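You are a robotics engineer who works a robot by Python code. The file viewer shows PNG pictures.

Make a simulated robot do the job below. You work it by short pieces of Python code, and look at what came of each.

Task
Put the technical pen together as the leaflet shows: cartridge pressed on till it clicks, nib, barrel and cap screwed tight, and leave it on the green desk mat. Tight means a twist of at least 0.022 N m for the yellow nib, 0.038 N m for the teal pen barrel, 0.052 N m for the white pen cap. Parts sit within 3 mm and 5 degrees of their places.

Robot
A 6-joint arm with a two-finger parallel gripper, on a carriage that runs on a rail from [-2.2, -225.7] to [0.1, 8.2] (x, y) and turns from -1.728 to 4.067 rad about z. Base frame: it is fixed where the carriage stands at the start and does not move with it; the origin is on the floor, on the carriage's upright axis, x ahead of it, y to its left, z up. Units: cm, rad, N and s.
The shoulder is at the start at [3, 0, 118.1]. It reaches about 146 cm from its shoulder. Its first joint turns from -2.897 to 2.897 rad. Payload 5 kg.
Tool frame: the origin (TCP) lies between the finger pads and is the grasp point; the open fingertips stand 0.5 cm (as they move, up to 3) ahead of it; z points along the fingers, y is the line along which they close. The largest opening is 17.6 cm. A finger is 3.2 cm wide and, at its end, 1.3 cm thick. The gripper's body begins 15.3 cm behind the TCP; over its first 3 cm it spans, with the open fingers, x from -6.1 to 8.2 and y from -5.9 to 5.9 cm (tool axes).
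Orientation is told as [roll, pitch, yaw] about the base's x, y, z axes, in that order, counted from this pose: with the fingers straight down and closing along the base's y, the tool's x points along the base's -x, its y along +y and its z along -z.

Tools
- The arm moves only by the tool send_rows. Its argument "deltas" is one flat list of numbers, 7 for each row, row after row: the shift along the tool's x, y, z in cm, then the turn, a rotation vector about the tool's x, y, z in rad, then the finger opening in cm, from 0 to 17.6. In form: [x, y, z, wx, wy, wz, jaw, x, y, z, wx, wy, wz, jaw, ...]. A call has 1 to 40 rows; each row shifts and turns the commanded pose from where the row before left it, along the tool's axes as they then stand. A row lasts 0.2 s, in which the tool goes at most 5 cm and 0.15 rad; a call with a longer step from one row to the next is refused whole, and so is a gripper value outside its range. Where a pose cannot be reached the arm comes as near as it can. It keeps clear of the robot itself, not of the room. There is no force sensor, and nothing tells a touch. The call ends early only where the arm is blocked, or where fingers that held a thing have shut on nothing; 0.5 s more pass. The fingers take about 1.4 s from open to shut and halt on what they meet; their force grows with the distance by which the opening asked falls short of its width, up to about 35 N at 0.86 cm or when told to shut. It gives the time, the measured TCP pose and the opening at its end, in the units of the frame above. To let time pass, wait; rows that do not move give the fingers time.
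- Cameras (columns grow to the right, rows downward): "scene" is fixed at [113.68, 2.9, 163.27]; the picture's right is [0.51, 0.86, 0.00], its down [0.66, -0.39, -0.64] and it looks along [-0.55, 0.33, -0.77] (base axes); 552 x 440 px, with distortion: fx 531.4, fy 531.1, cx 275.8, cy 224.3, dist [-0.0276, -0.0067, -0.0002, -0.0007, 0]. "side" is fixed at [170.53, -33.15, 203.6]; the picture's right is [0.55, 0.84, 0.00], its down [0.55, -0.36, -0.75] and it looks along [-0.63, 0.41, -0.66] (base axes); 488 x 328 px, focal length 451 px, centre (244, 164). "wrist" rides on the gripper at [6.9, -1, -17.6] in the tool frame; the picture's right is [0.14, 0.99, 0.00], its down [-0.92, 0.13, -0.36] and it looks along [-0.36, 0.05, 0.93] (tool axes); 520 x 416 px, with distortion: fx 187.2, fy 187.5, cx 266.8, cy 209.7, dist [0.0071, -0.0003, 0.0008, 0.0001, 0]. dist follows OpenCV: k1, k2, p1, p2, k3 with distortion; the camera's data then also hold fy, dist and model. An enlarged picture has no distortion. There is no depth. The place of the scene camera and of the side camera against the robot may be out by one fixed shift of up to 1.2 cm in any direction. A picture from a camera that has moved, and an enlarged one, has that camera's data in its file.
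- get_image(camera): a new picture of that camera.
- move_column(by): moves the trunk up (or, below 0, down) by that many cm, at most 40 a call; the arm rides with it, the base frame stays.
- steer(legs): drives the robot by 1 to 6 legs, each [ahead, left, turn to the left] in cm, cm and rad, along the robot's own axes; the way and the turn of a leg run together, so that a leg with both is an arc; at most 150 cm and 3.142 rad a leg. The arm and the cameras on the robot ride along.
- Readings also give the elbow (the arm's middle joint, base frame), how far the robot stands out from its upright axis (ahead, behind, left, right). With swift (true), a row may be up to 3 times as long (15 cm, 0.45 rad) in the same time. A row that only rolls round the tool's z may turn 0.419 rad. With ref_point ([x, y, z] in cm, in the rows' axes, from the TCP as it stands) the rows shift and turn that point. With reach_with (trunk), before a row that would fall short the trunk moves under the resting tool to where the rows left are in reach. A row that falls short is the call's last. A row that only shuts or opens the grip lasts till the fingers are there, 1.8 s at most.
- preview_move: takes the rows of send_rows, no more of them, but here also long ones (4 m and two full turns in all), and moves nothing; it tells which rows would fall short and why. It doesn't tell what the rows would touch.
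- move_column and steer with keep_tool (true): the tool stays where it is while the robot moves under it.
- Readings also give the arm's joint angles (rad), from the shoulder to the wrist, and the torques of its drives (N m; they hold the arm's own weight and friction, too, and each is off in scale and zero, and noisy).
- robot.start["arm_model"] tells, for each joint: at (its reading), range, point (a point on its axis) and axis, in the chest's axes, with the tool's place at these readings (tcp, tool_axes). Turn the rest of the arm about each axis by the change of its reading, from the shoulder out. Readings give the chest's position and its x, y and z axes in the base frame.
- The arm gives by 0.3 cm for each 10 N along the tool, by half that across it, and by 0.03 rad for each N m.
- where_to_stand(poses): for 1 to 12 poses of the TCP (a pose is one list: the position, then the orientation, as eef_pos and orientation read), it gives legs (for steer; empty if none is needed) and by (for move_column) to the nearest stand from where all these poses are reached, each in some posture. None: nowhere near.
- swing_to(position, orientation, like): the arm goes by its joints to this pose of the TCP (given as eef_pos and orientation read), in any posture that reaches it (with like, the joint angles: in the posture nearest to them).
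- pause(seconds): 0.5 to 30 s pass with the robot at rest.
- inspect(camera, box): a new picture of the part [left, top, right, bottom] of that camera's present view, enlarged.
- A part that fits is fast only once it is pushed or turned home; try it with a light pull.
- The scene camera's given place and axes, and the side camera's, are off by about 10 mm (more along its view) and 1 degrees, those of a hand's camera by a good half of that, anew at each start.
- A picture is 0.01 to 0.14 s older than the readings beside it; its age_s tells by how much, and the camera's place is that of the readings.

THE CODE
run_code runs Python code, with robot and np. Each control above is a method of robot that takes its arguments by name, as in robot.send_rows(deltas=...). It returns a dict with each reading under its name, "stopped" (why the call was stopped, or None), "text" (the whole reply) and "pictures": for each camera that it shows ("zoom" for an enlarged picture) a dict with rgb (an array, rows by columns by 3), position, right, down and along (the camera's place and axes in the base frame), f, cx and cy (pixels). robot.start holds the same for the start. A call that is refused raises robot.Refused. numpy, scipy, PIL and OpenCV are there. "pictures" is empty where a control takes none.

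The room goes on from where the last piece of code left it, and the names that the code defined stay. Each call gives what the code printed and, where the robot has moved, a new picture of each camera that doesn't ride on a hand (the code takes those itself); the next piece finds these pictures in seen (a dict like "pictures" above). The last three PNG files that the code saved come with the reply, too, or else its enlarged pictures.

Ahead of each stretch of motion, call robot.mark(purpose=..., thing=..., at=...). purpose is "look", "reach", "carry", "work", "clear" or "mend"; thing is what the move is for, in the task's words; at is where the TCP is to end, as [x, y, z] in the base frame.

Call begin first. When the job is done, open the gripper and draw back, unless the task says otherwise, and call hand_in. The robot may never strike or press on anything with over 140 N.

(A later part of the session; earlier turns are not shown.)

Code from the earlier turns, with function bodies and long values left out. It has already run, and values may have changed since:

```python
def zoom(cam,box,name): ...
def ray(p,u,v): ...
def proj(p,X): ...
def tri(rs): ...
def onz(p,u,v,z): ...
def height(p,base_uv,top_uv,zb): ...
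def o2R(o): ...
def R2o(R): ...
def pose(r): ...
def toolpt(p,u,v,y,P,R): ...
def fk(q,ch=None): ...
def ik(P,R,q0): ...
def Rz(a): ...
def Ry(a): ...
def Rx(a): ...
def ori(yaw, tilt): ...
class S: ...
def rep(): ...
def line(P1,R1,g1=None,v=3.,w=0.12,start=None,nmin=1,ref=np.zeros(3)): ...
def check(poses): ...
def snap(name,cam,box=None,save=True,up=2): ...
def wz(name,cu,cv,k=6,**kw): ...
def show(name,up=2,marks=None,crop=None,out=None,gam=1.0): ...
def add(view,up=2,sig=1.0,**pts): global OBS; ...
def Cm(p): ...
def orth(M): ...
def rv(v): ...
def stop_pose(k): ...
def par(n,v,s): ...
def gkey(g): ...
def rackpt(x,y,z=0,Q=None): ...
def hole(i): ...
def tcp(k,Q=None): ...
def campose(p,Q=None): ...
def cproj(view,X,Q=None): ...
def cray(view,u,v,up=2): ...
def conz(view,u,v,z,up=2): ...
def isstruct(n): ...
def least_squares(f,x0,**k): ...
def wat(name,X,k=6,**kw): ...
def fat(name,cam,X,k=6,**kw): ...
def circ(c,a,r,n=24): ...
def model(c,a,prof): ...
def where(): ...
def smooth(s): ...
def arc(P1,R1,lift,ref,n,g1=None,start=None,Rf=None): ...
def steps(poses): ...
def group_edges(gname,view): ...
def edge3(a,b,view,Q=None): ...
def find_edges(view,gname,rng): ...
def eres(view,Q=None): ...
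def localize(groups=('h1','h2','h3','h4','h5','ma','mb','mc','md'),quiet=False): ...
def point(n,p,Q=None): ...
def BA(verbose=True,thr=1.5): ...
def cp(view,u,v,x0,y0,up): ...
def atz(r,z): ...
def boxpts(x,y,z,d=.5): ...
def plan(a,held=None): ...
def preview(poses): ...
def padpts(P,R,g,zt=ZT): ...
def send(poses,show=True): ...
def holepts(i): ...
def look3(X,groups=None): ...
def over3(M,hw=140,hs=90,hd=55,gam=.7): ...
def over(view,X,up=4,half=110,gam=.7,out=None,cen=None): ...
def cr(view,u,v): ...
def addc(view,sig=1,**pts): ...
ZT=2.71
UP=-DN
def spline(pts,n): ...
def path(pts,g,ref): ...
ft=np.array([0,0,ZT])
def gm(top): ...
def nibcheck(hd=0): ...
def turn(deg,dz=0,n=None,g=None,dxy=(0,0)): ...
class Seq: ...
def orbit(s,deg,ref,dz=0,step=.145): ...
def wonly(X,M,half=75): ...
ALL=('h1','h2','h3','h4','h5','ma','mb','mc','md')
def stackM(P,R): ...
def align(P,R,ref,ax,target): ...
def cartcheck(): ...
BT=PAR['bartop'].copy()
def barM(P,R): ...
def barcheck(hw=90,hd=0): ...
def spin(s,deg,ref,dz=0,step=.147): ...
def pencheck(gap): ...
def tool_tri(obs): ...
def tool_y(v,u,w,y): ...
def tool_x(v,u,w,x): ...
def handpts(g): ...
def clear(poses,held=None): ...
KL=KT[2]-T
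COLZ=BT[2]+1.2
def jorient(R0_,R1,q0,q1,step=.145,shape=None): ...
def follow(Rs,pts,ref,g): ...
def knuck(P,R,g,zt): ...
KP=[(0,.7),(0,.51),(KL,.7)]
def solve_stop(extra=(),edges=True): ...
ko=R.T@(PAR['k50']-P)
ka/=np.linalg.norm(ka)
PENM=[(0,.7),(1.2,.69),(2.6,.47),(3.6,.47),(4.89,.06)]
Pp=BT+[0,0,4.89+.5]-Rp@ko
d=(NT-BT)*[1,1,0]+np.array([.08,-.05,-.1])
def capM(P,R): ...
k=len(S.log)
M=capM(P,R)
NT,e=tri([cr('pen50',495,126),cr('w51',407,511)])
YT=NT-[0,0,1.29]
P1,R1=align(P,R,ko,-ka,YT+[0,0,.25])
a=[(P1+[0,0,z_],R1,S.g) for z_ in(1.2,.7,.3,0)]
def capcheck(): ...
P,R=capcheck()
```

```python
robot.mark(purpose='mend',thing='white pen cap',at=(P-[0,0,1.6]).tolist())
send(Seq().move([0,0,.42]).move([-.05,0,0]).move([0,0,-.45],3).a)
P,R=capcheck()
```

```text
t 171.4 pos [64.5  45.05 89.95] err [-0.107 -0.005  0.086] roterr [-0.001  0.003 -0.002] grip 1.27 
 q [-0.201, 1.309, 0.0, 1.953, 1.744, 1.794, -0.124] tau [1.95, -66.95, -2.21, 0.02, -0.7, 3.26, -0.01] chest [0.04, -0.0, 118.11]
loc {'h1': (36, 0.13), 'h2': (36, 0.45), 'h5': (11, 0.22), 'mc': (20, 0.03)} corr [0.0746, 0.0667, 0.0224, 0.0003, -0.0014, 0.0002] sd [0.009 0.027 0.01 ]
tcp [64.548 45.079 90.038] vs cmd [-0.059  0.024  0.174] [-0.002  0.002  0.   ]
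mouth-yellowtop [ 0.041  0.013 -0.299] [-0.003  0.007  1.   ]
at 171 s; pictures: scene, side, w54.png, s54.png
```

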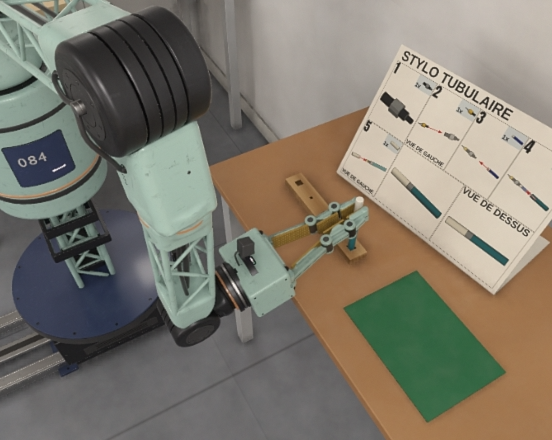

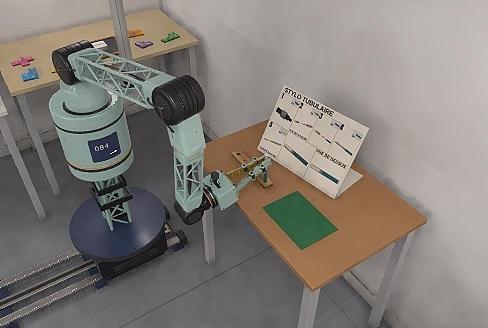

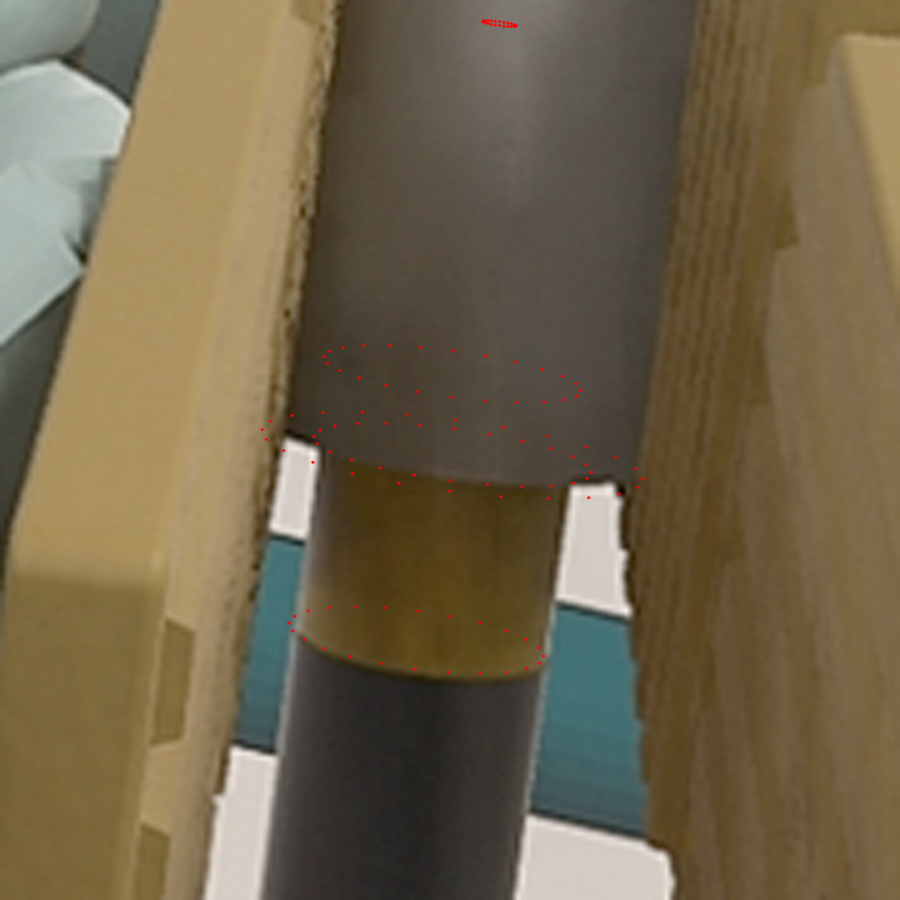

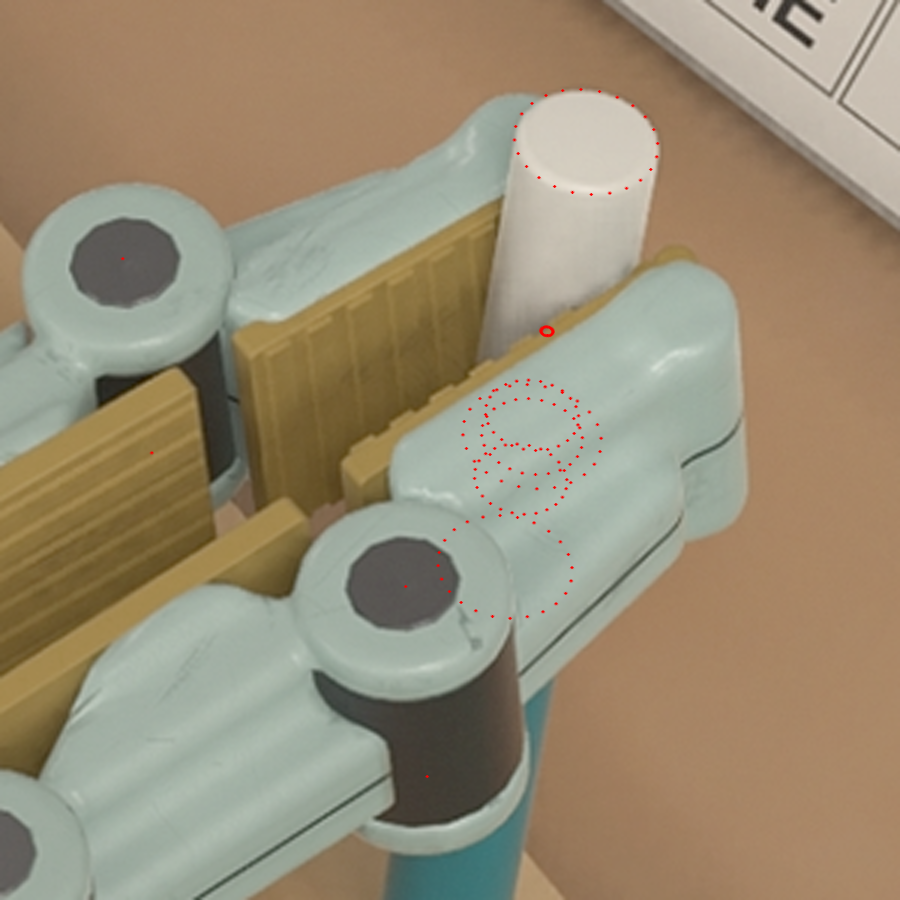

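```python
robot.mark(purpose='carry',thing='white pen cap',at=(P-[0,0,1.6]).tolist())
send(Seq().move([-.03,0,-1.6],5).a)
P,R=capcheck()
```

```text
t 172.6 pos [64.35 45.1  88.39] err [-0.227  0.045  0.126] roterr [-0.001  0.002 -0.001] grip 1.27 
 q [-0.201, 1.335, 0.0, 1.934, 1.742, 1.798, -0.131] tau [1.68, -67.54, -2.41, -0.72, -0.65, 3.22, 0.04] chest [0.05, -0.0, 118.11]
loc {'h1': (36, 0.0), 'h2': (36, 0.25), 'h3': (27, 0.0), 'h5': (11, 0.24), 'mb': (4, 0.06), 'mc': (20, 0.01)} corr [-0.0229, 0.0268, -0.0577, -0.0013, -0.0, -0.0001] sd [0.008 0.024 0.01 ]
tcp [64.504 45.091 88.416] vs cmd [-0.073  0.036  0.151] [0.    0.002 0.001]
mouth-yellowtop [-0.003  0.027 -1.919] [-0.004  0.005  1.   ]
at 173 s; pictures: scene, side, w55.png, s55.png
```

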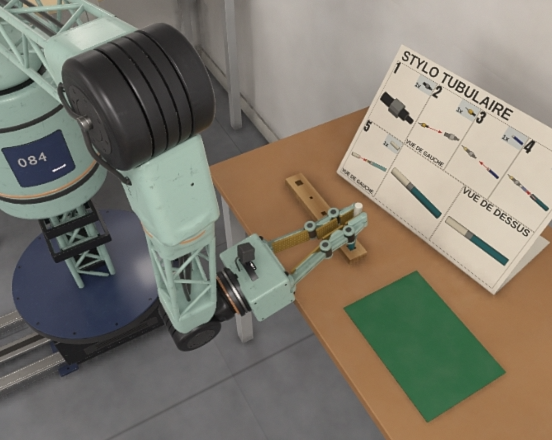

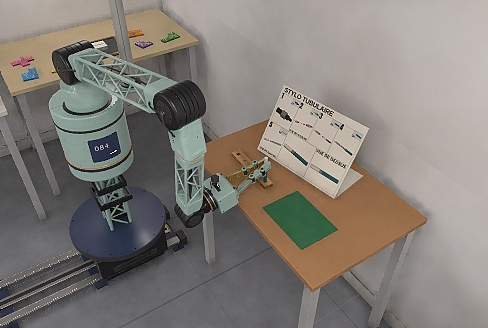

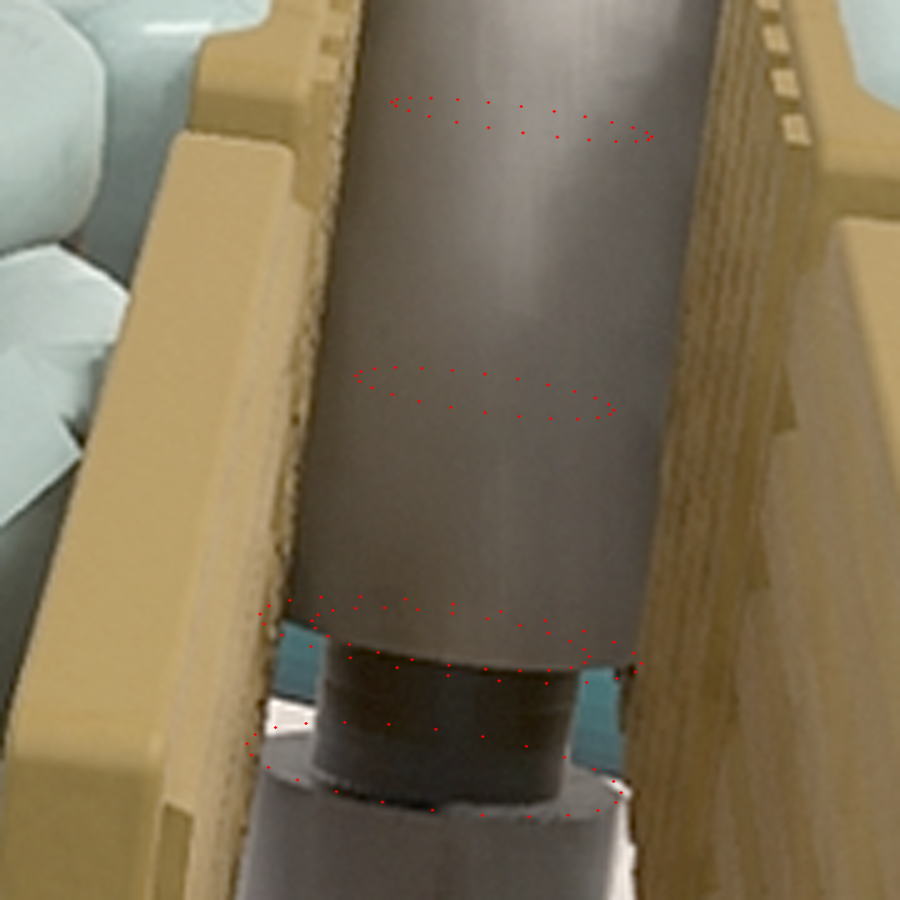

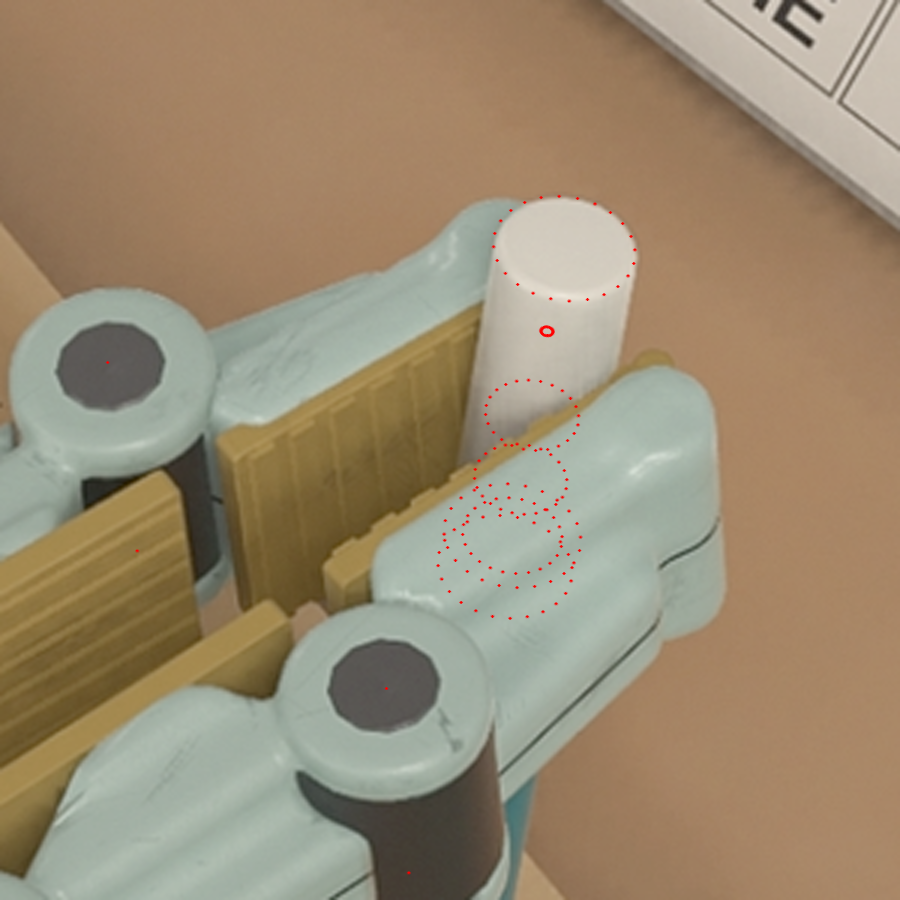

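```python
CAPZ=COLZ+.3+KL
CYL=dict(pen=(BT,.7,CAPZ))
OFF=np.array([-.07,.08,.2])
Rv=ori(200,0);Pv=np.array([BT[0],BT[1],CAPZ-2.6+ZT])-OFF
qv=ik(Pv,Rv,[-.65,.76,0,1.8,0,.56,-2.85])
s=Seq().grip(2.8).move([0,0,2.0]);A=s.P+s.R@ft;B=Pv+Rv@ft
Rs=jorient(s.R,Rv,np.array(S.last['joint angles']),qv,shape=lambda u:[1-(1-u)**1.3]*6+[u**1.15])
a=s.a+follow(Rs,[(0,A),(.2,B+[0,.3,4.9]),(.7,B+[0,0,4.0]),(1,B)],ft,2.8)
plan(a);print(len(a))
```

```text
max step 2.0 0.143
n 35 qmin [-0.649  0.762 -0.     1.331  0.     0.569 -2.842] qmax [-0.179  1.338  0.     1.953  1.745  1.797 -0.123] end [-0.649  0.762  0.     1.811  0.     0.569 -2.842]
clear {'pen': 0.0, 'rack': 6.59, 'table': 1.17, 'leaf': 13.91}
35
at 173 s; pictures: none, as the robot has not moved
```

```python
def penclr(a):
    o=[]
    for P_,R_,g in a:
        X=P_+handpts(g)@R_.T;c,r,zt=CYL['pen'];o.append(round(float(np.hypot(np.maximum(np.linalg.norm(X[:,:2]-c[:2],axis=1)-r,0),np.maximum(X[:,2]-zt,0)).min()),2))
    return o
print(penclr(a))
s=Seq().grip(2.8).move([0,0,3.0]);A=s.P+s.R@ft
Rs=jorient(s.R,Rv,np.array(S.last['joint angles']),qv,shape=lambda u:[u,u,u,u,u,1-(1-u)**2,u**1.15])
a=s.a+follow(Rs,[(0,A),(.1,B+[0,.5,5.2]),(.75,B+[0,0,4.0]),(1,B)],ft,2.8)
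plan(a);print(len(a),penclr(a))
```

```text
[0.65, 0.65, 0.39, 0.15, 0.0, 0.0, 0.0, 0.0, 0.0, 0.0, 0.0, 0.0, 0.0, 0.05, 0.18, 0.32, 0.41, 0.51, 0.57, 0.57, 0.58, 0.6, 0.63, 0.66, 0.69, 0.71, 0.67, 0.62, 0.62, 0.62, 0.62, 0.62, 0.61, 0.61, 0.6]
max step 3.0 0.144
n 36 qmin [-0.649  0.762 -0.     1.535  0.     0.569 -2.842] qmax [-0.173  1.338  0.     1.965  1.746  1.797 -0.12 ] end [-0.649  0.762 -0.     1.811  0.     0.569 -2.842]
clear {'pen': 0.0, 'rack': 6.59, 'table': 1.17, 'leaf': 13.91}
36 [0.65, 0.65, 0.43, 0.21, 0.42, 0.38, 0.2, 0.0, 0.0, 0.0, 0.05, 0.16, 0.29, 0.45, 0.54, 0.67, 0.74, 0.83, 0.91, 0.9, 0.91, 0.92, 0.94, 0.96, 0.97, 0.98, 0.98, 0.96, 0.86, 0.7, 0.65, 0.64, 0.62, 0.59, 0.58, 0.6]
at 173 s; pictures: none, as the robot has not moved
```

```python
s=Seq().grip(2.6).move([0,0,4.6],2);A=s.P+s.R@ft
Rs=jorient(s.R,Rv,np.array(S.last['joint angles']),qv)
a=s.a+follow(Rs,[(0,A),(.12,B+[0,.3,6.7]),(.45,B+[0,0,5.8]),(.78,B+[0,0,4.0]),(1,B)],ft,2.6)
plan(a);pc=penclr(a);print(len(a),pc)
if min(pc)>.4:
    robot.mark(purpose='reach',thing='white pen cap',at=(Pv+OFF).tolist())
    send(a)
    def capcheck2(gap,hd=0):
        P,R=look3(BT+[0,0,2.5],ALL);print('tcp-axis',P-BT)
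        M=model(BT,UP,[(0,.7),(1.2,.69),(1.2+gap+KL,.7)]);over3(M,hw=110,hs=90,hd=hd);return P,R
    P,R=capcheck2(.3,55)
```

```text
max step 2.3 0.141
n 36 qmin [-0.649  0.762 -0.     1.331 -0.     0.569 -2.842] qmax [-0.173  1.338  0.     1.982  1.747  1.797 -0.112] end [-0.649  0.762  0.     1.811 -0.     0.569 -2.842]
clear {'pen': 0.49, 'rack': 6.59, 'table': 1.17, 'leaf': 13.99}
36 [0.55, 0.55, 0.55, 0.64, 1.19, 1.51, 1.46, 1.17, 0.92, 0.76, 0.64, 0.55, 0.49, 0.53, 0.61, 0.66, 0.68, 0.72, 0.78, 0.87, 0.98, 0.98, 1.02, 1.04, 0.98, 0.94, 0.9, 0.83, 0.74, 0.63, 0.52, 0.52, 0.52, 0.51, 0.51, 0.5]
t 180.7 pos [64.46 46.81 91.58] err [-0.139  0.215  0.05 ] roterr [0.005 0.001 0.006] grip 2.59 
 q [-0.648, 0.757, 0.0, 1.815, 0.005, 0.567, -2.852] tau [3.36, -62.5, -1.86, -14.3, -0.04, -0.15, -0.07] chest [0.03, 0.01, 118.11]
loc {'h1': (9, 0.03), 'h4': (14, 0.02), 'h5': (18, 0.13), 'ma': (20, 0.25), 'mb': (19, 0.12)} corr [-0.0244, 0.1208, -0.0602, 0.0005, 0.0008, 0.0018] sd [0.031 0.026 0.03 ]
tcp [64.48  46.719 91.773] vs cmd [-0.119  0.123  0.243] [0.002 0.002 0.006]
tcp-axis [-0.049  0.043  6.067]
at 181 s; pictures: scene, side, w56.png, s56.png, d56.png
```

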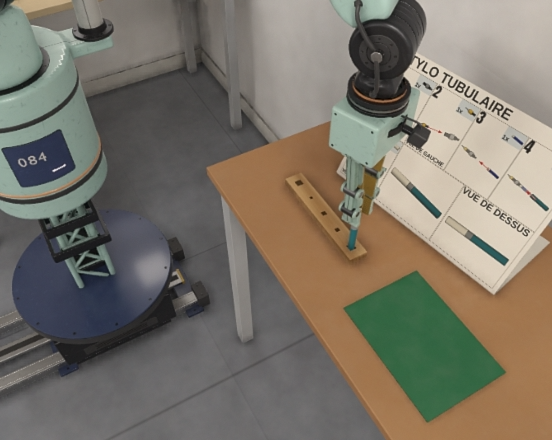

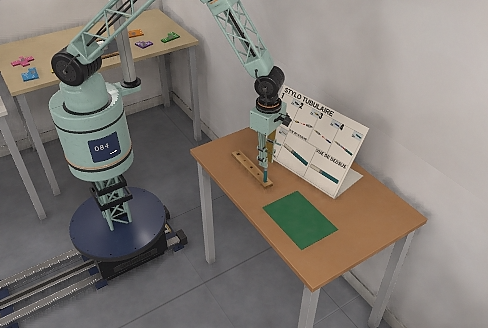

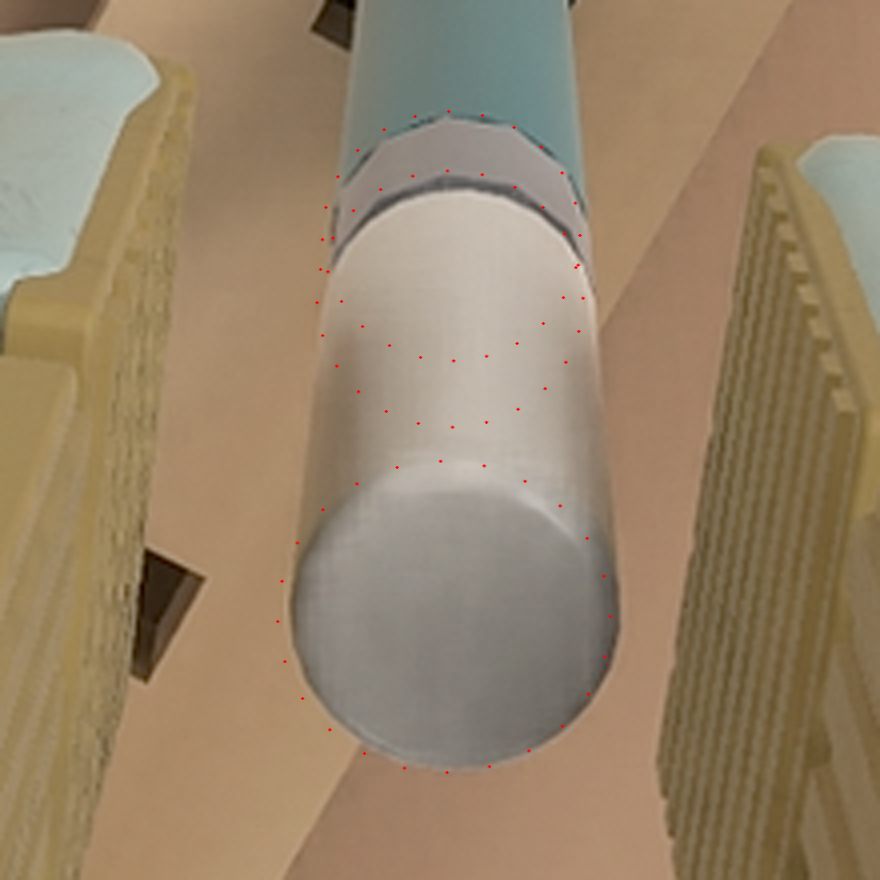

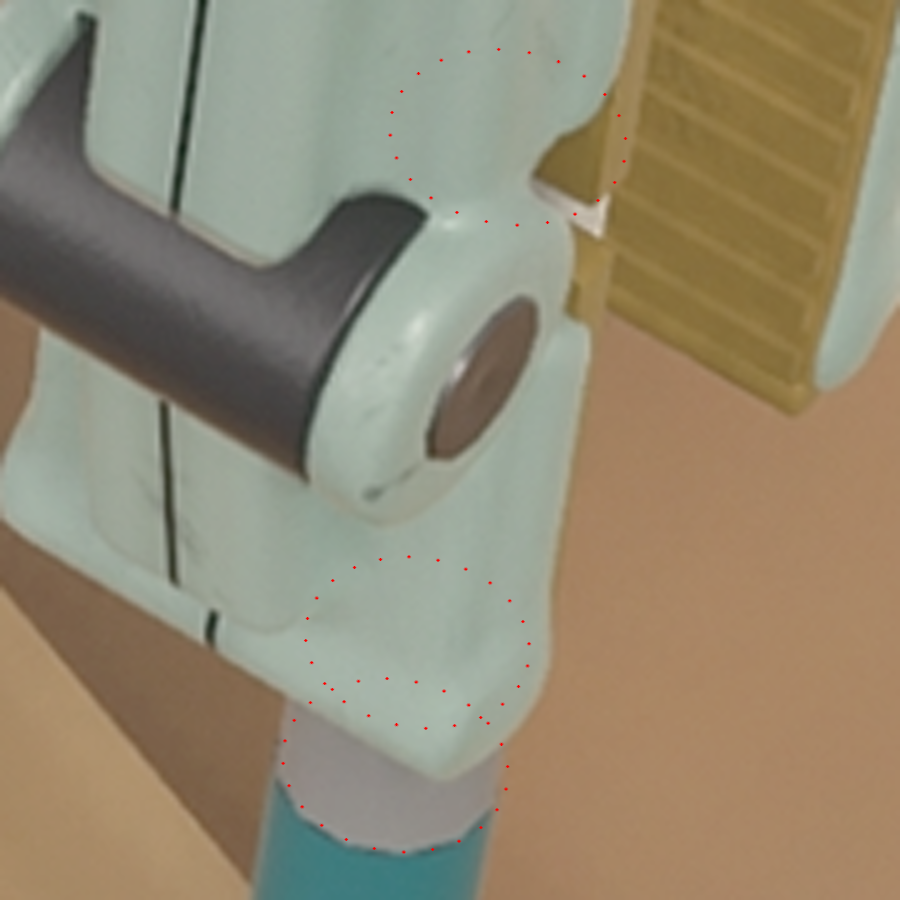

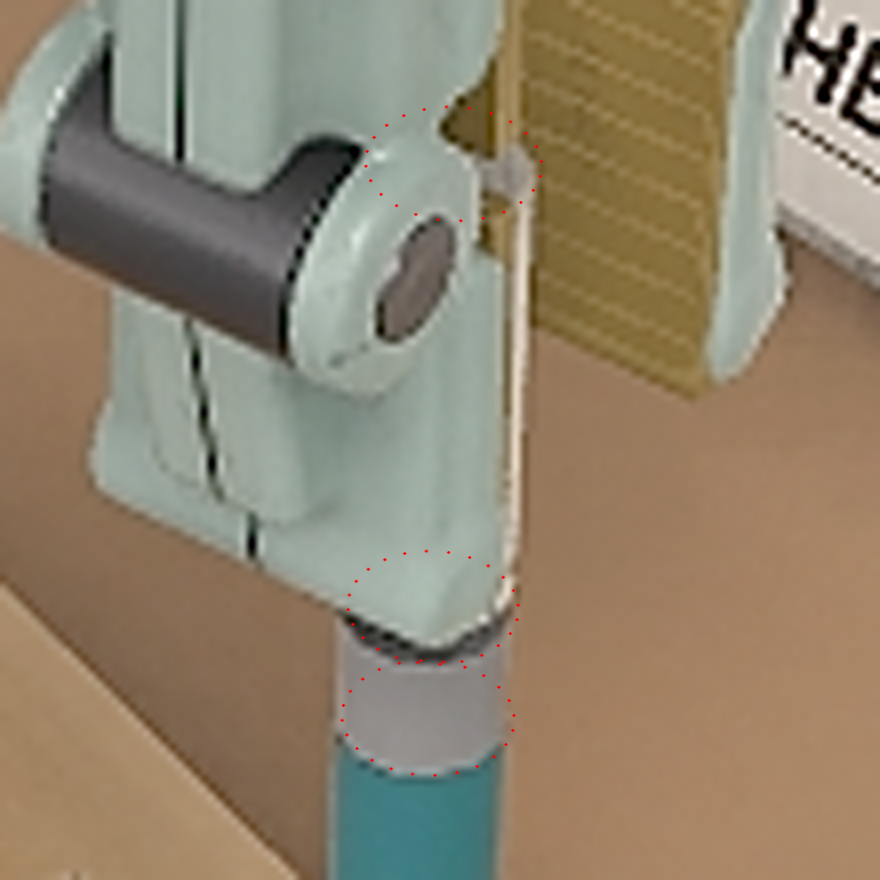

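```python
robot.mark(purpose='work',thing='white pen cap',at=(P-[0,0,.25]).tolist())
send(Seq().move([.02,-.05,0]).grip(0).move([0,0,-.5],2).turn(240).a)
P,R=capcheck2(.15)
```

```text
t 185.1 pos [64.44 46.45 91.51] err [-0.179 -0.095  0.48 ] roterr [-0.002  0.002  0.006] grip 1.41 
 q [-0.649, 0.761, 0.0, 1.812, 0.0, 0.571, 1.342] tau [1.03, -55.82, -1.7, -12.78, -0.22, -0.09, 0.08] chest [0.03, -0.02, 118.12]
loc {'h1': (36, 0.13), 'h2': (36, 0.51), 'h3': (36, 0.24), 'h4': (36, 0.25), 'h5': (14, 0.25), 'ma': (19, 0.12), 'mb': (20, 0.13), 'mc': (20, 0.13), 'md': (9, 0.12)} corr [-0.0796, -0.0019, 0.0946, 0.0, 0.0, 0.0009] sd [0.008 0.021 0.009]
tcp [64.526 46.647 91.647] vs cmd [-0.093  0.102  0.617] [-0.001  0.     0.006]
tcp-axis [-0.003 -0.028  5.94 ]
at 185 s; pictures: scene, side, w57.png, s57.png
```

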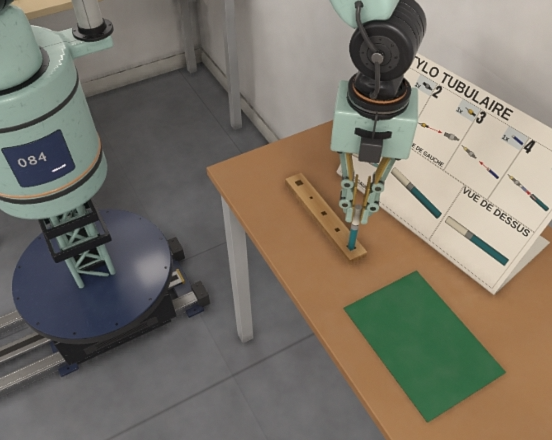

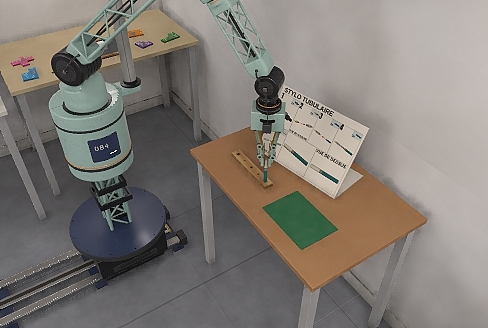

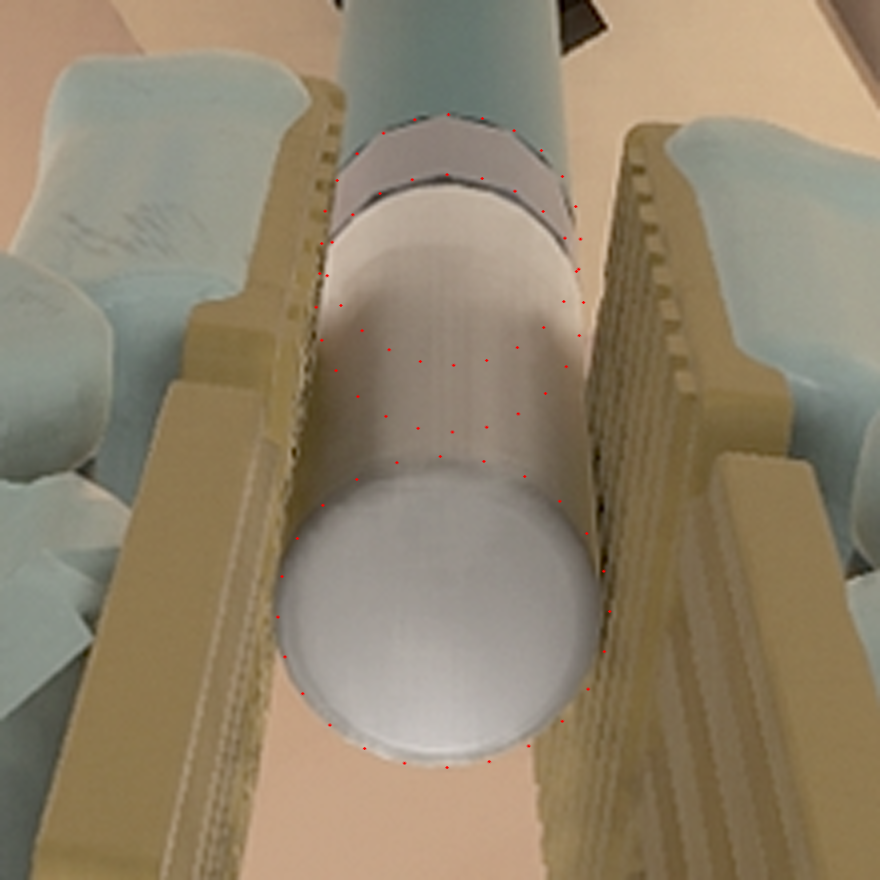

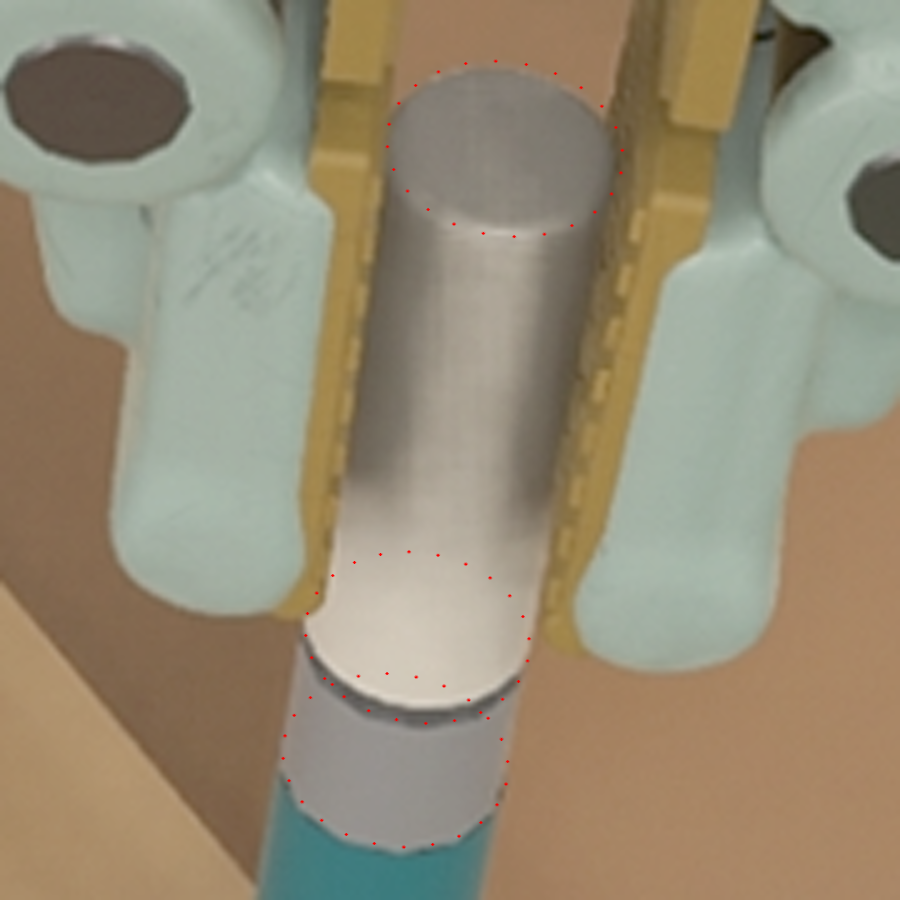

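```python
send(Seq().turn(90).move([0,0,.42]).grip(2.2).turn(-330,.41).grip(0).move([0,0,-.65],2).turn(240).a)
P,R=capcheck2(.06)
```

```text
t 195.2 pos [64.46 46.5  91.47] err [-0.159 -0.045  0.67 ] roterr [0.004 0.    0.001] grip 1.35 
 q [-0.648, 0.761, 0.0, 1.815, 0.003, 0.562, 1.342] tau [1.05, -54.08, -2.07, -11.41, -0.09, -0.33, 0.07] chest [0.02, -0.03, 118.11]
loc {'h1': (36, 0.02), 'h2': (36, 0.5), 'h3': (36, 0.24), 'h4': (36, 0.0), 'h5': (13, 0.25), 'ma': (19, 0.13), 'mb': (20, 0.25), 'mc': (20, 0.13), 'md': (8, 0.0)} corr [0.013, 0.0472, 0.0115, 0.0001, -0.0006, -0.0003] sd [0.008 0.021 0.009]
tcp [64.488 46.667 91.502] vs cmd [-0.131  0.122  0.702] [ 0.002 -0.002  0.003]
tcp-axis [-0.041 -0.008  5.795]
at 195 s; pictures: scene, side, w58.png, s58.png
```

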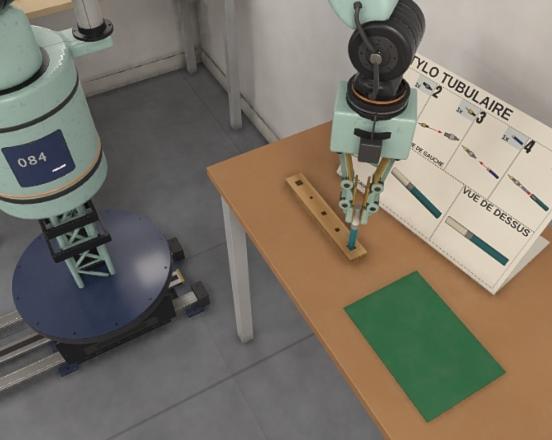

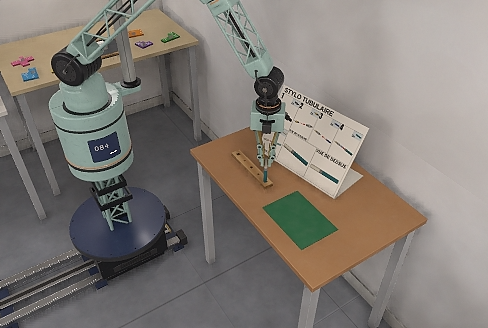

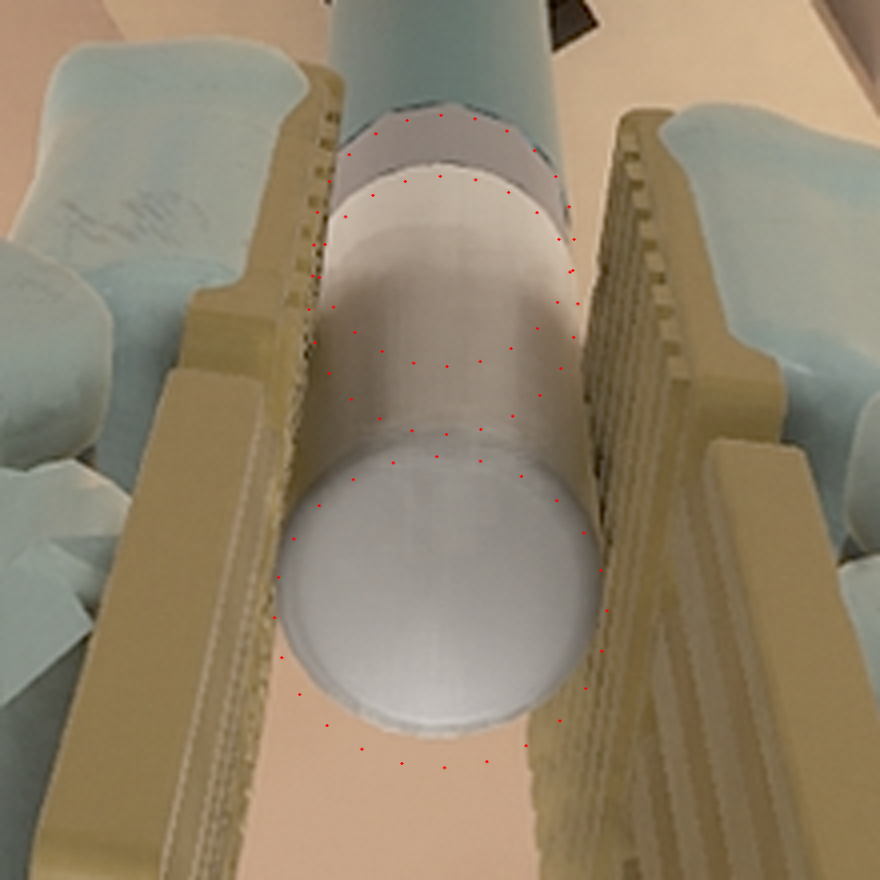

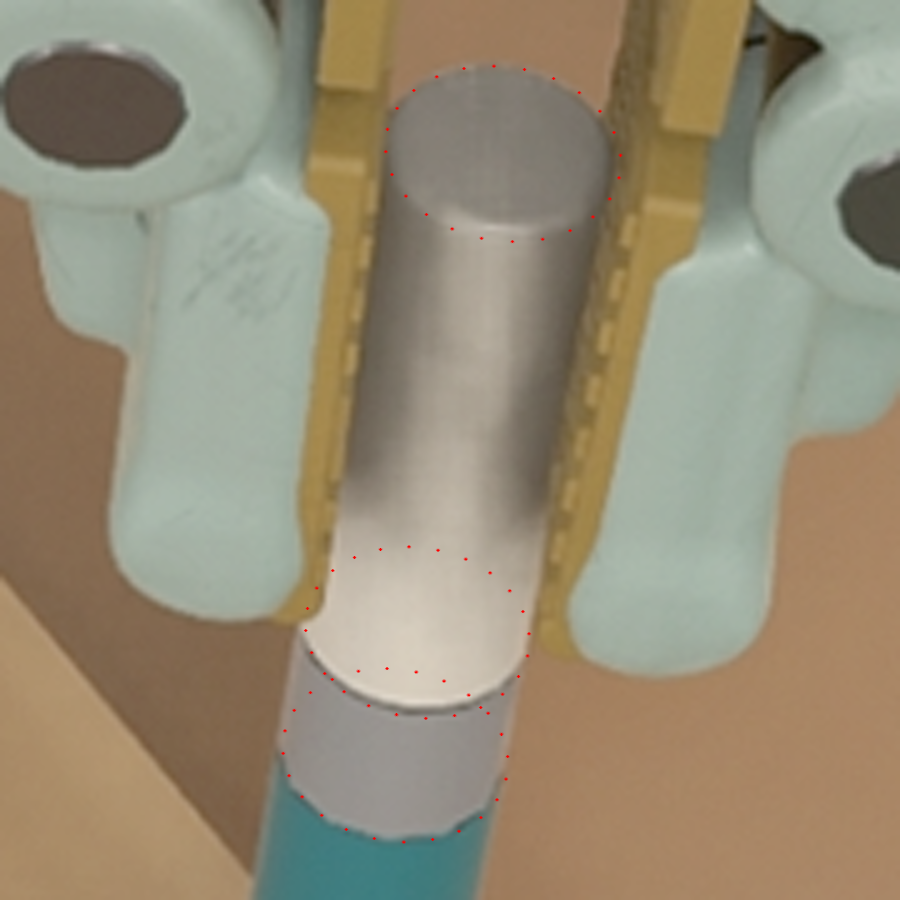

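```python
send(Seq().turn(90).move([0.02,0,.55]).grip(2.2).turn(-330,.41).a)
P,R=capcheck2(.04)
```

```text
t 201.4 pos [64.46 46.57 91.45] err [-0.179  0.025  0.1  ] roterr [0.001 0.005 0.007] grip 2.16 
 q [-0.648, 0.761, 0.0, 1.813, 0.009, 0.569, -2.855] tau [2.38, -61.58, -2.43, -13.96, 0.21, -0.03, 0.15] chest [0.05, 0.01, 118.11]
loc {'h3': (9, 1.14), 'h4': (4, 0.82), 'h5': (18, 0.14), 'ma': (20, 0.27), 'mb': (19, 0.18)} corr [-0.0973, 0.0736, 0.0165, 0.0002, 0.0009, -0.0002] sd [0.028 0.025 0.027]
tcp [64.477 46.667 91.617] vs cmd [-0.162  0.122  0.267] [0.002 0.005 0.006]
tcp-axis [-0.052 -0.008  5.91 ]
at 201 s; pictures: scene, side, w59.png, s59.png
```

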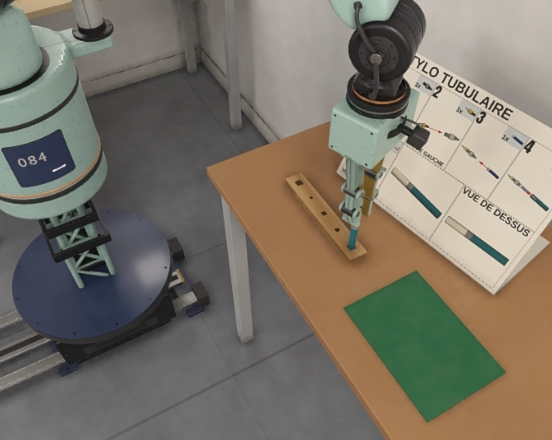

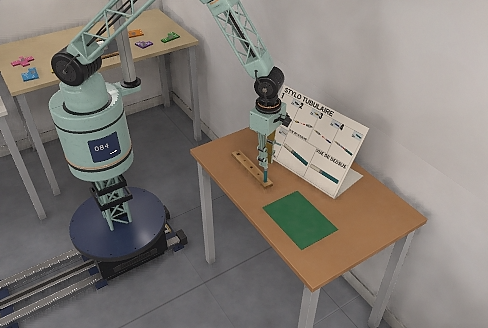

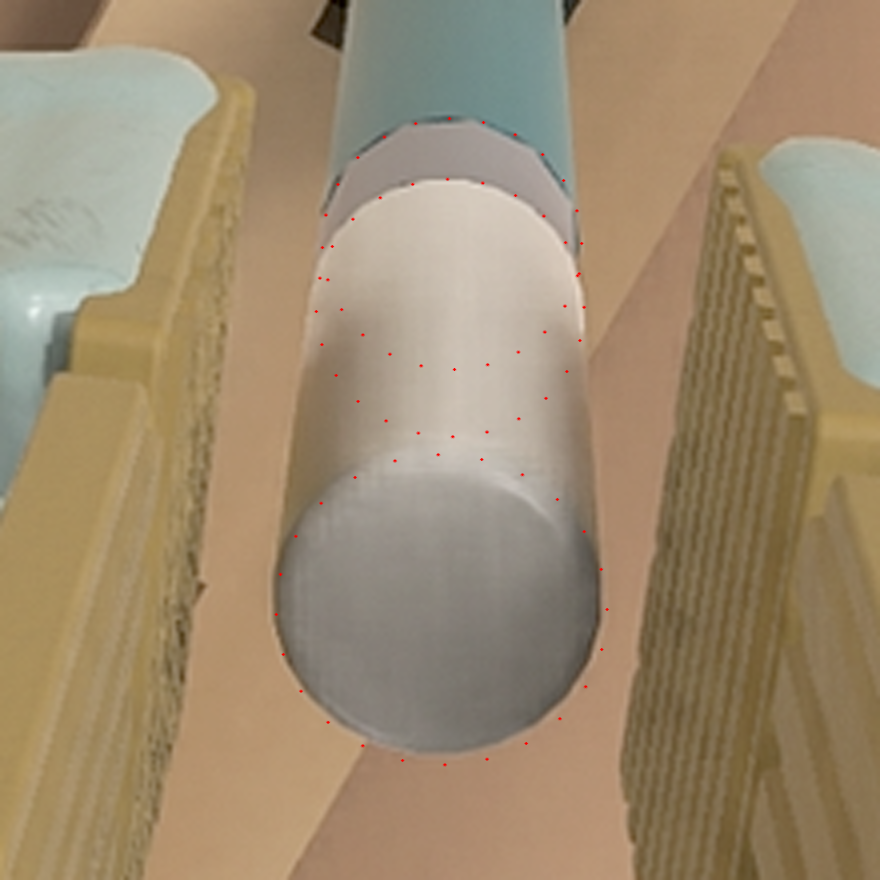

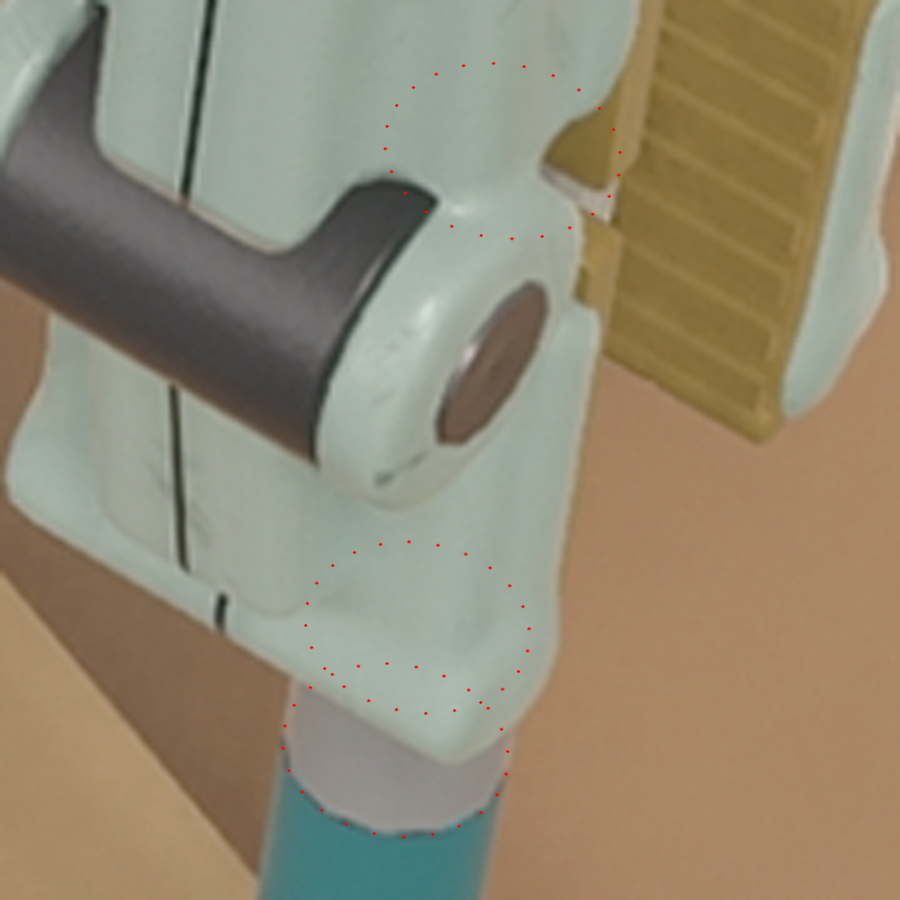

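```python
send(Seq().move([.04,0,0]).grip(0).move([0,0,-1.3],4).turn(195,.22).a)
def facet():
    P,R=look3(BT+[0,0,1.5],ALL);print('tcp-axis',P-BT);k=len(S.log)
    M=model(BT,UP,[(-3,.01)]);over('w%d'%k,M,8,55,cen=BT+[0,0,.3]);over('s%d'%k,M,9,50,cen=BT+[0,0,.3]);return P,R
P,R=facet()
```

```text
t 206.4 pos [64.4  46.64 91.3 ] err [-0.279  0.095  1.25 ] roterr [ 0.005 -0.007  0.006] grip 1.33 
 q [-0.649, 0.764, 0.0, 1.819, 0.0, 0.552, 0.557] tau [1.49, -43.58, -0.88, -7.3, -0.23, -0.09, 0.24] chest [-0.12, -0.1, 118.15]
loc {'h1': (34, 0.23), 'h2': (36, 0.74), 'h3': (36, 0.25), 'h4': (36, 0.01), 'h5': (14, 0.24), 'ma': (7, 0.01), 'mc': (20, 0.19), 'md': (5, 0.0)} corr [-0.0817, 0.0305, 0.0159, -0.0005, 0.0004, 0.0014] sd [0.008 0.022 0.01 ]
tcp [64.508 46.681 91.282] vs cmd [-0.171  0.136  1.232] [ 0.006 -0.006  0.005]
tcp-axis [-0.021  0.006  5.575]
at 206 s; pictures: scene, side, w60.png, s60.png
```

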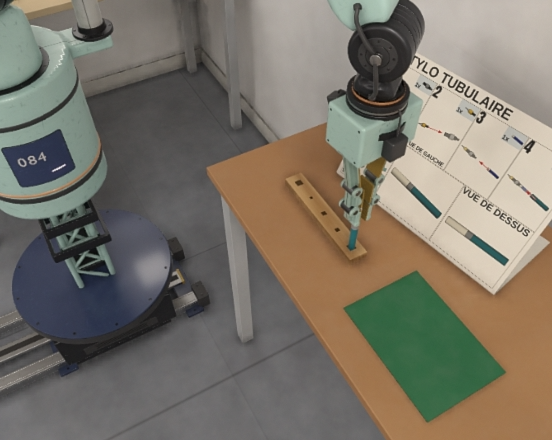

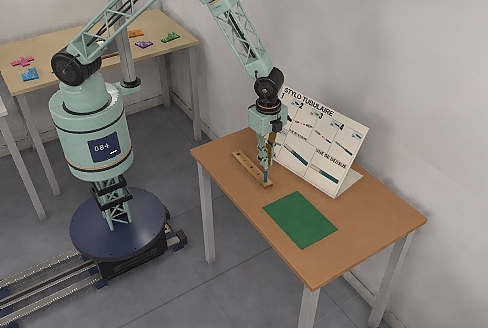

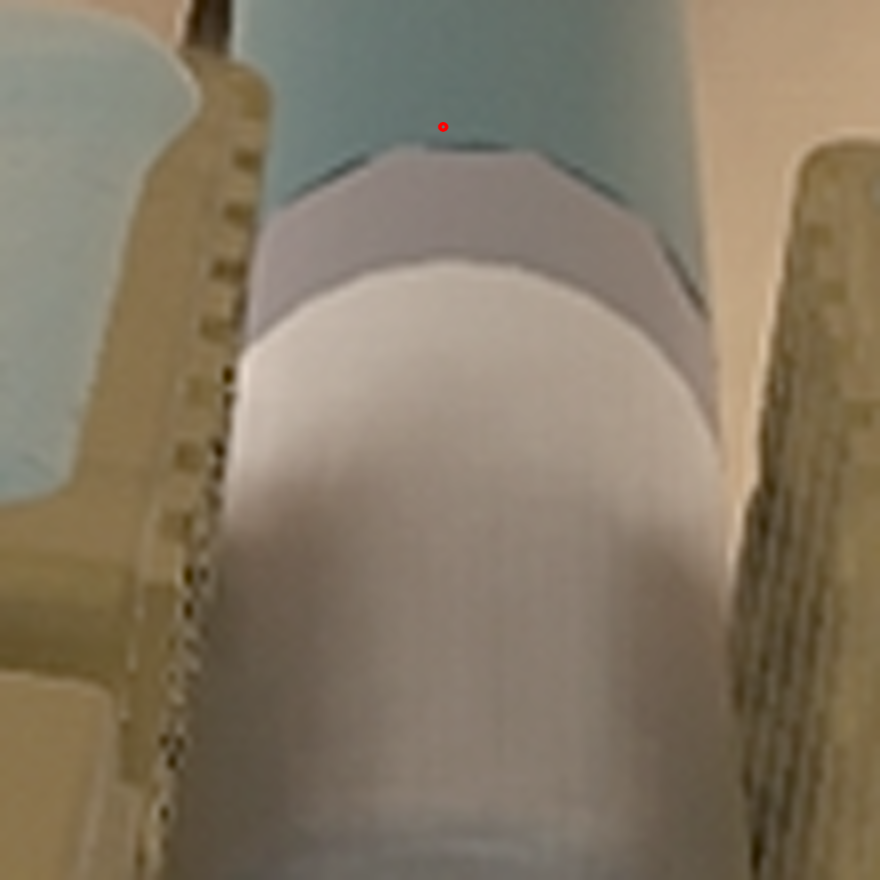

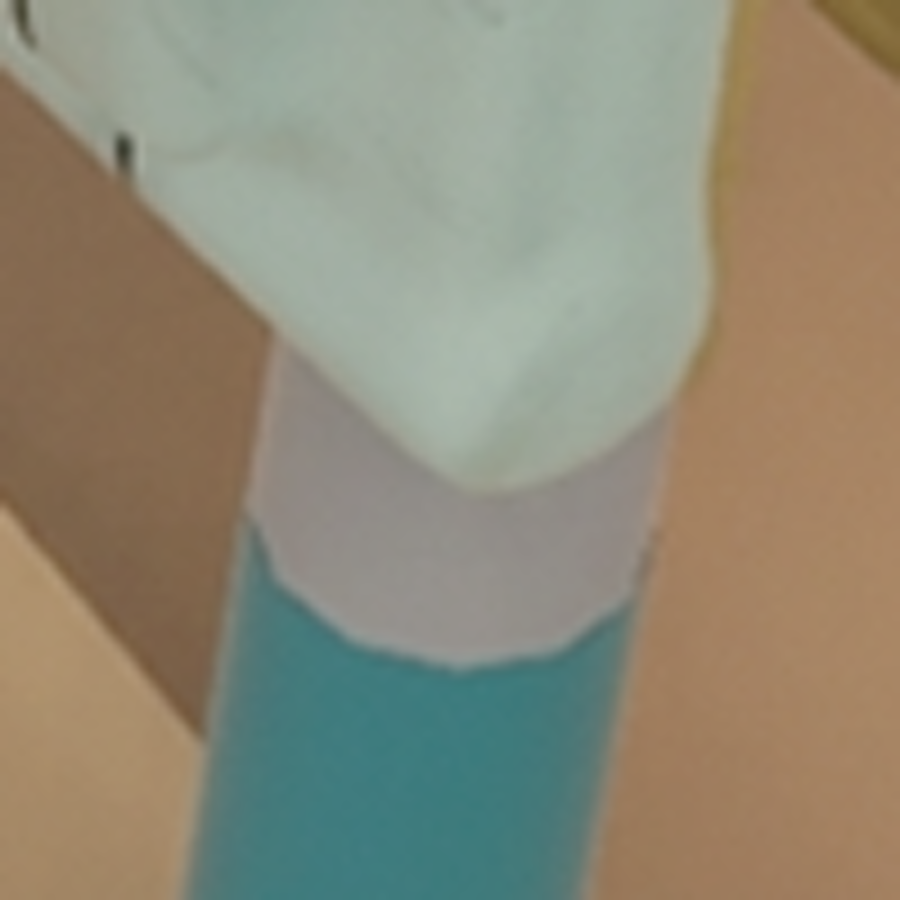

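```python
send(Seq().move([0,0,-.3]).turn(45,.13).a)
P,R=facet()
```

```text
t 208.5 pos [64.42 46.63 91.19] err [-0.259  0.085  1.44 ] roterr [ 0.007 -0.003  0.009] grip 1.33 
 q [-0.648, 0.766, 0.0, 1.815, 0.005, 0.555, 1.332] tau [1.07, -38.81, -1.99, -5.47, -0.18, -0.5, 0.17] chest [-0.12, -0.11, 118.15]
loc {'h1': (36, 0.22), 'h2': (36, 0.5), 'h3': (36, 0.24), 'h4': (36, 0.23), 'h5': (13, 0.23), 'ma': (19, 0.12), 'mb': (20, 0.13), 'mc': (20, 0.19), 'md': (10, 0.0)} corr [-0.048, 0.0477, -0.0042, -0.0002, -0.0012, 0.0015] sd [0.008 0.02  0.009]
tcp [64.614 46.681 91.232] vs cmd [-0.064  0.136  1.482] [ 0.006 -0.004  0.01 ]
tcp-axis [0.086 0.006 5.526]
at 208 s; pictures: scene, side, w61.png, s61.png
```

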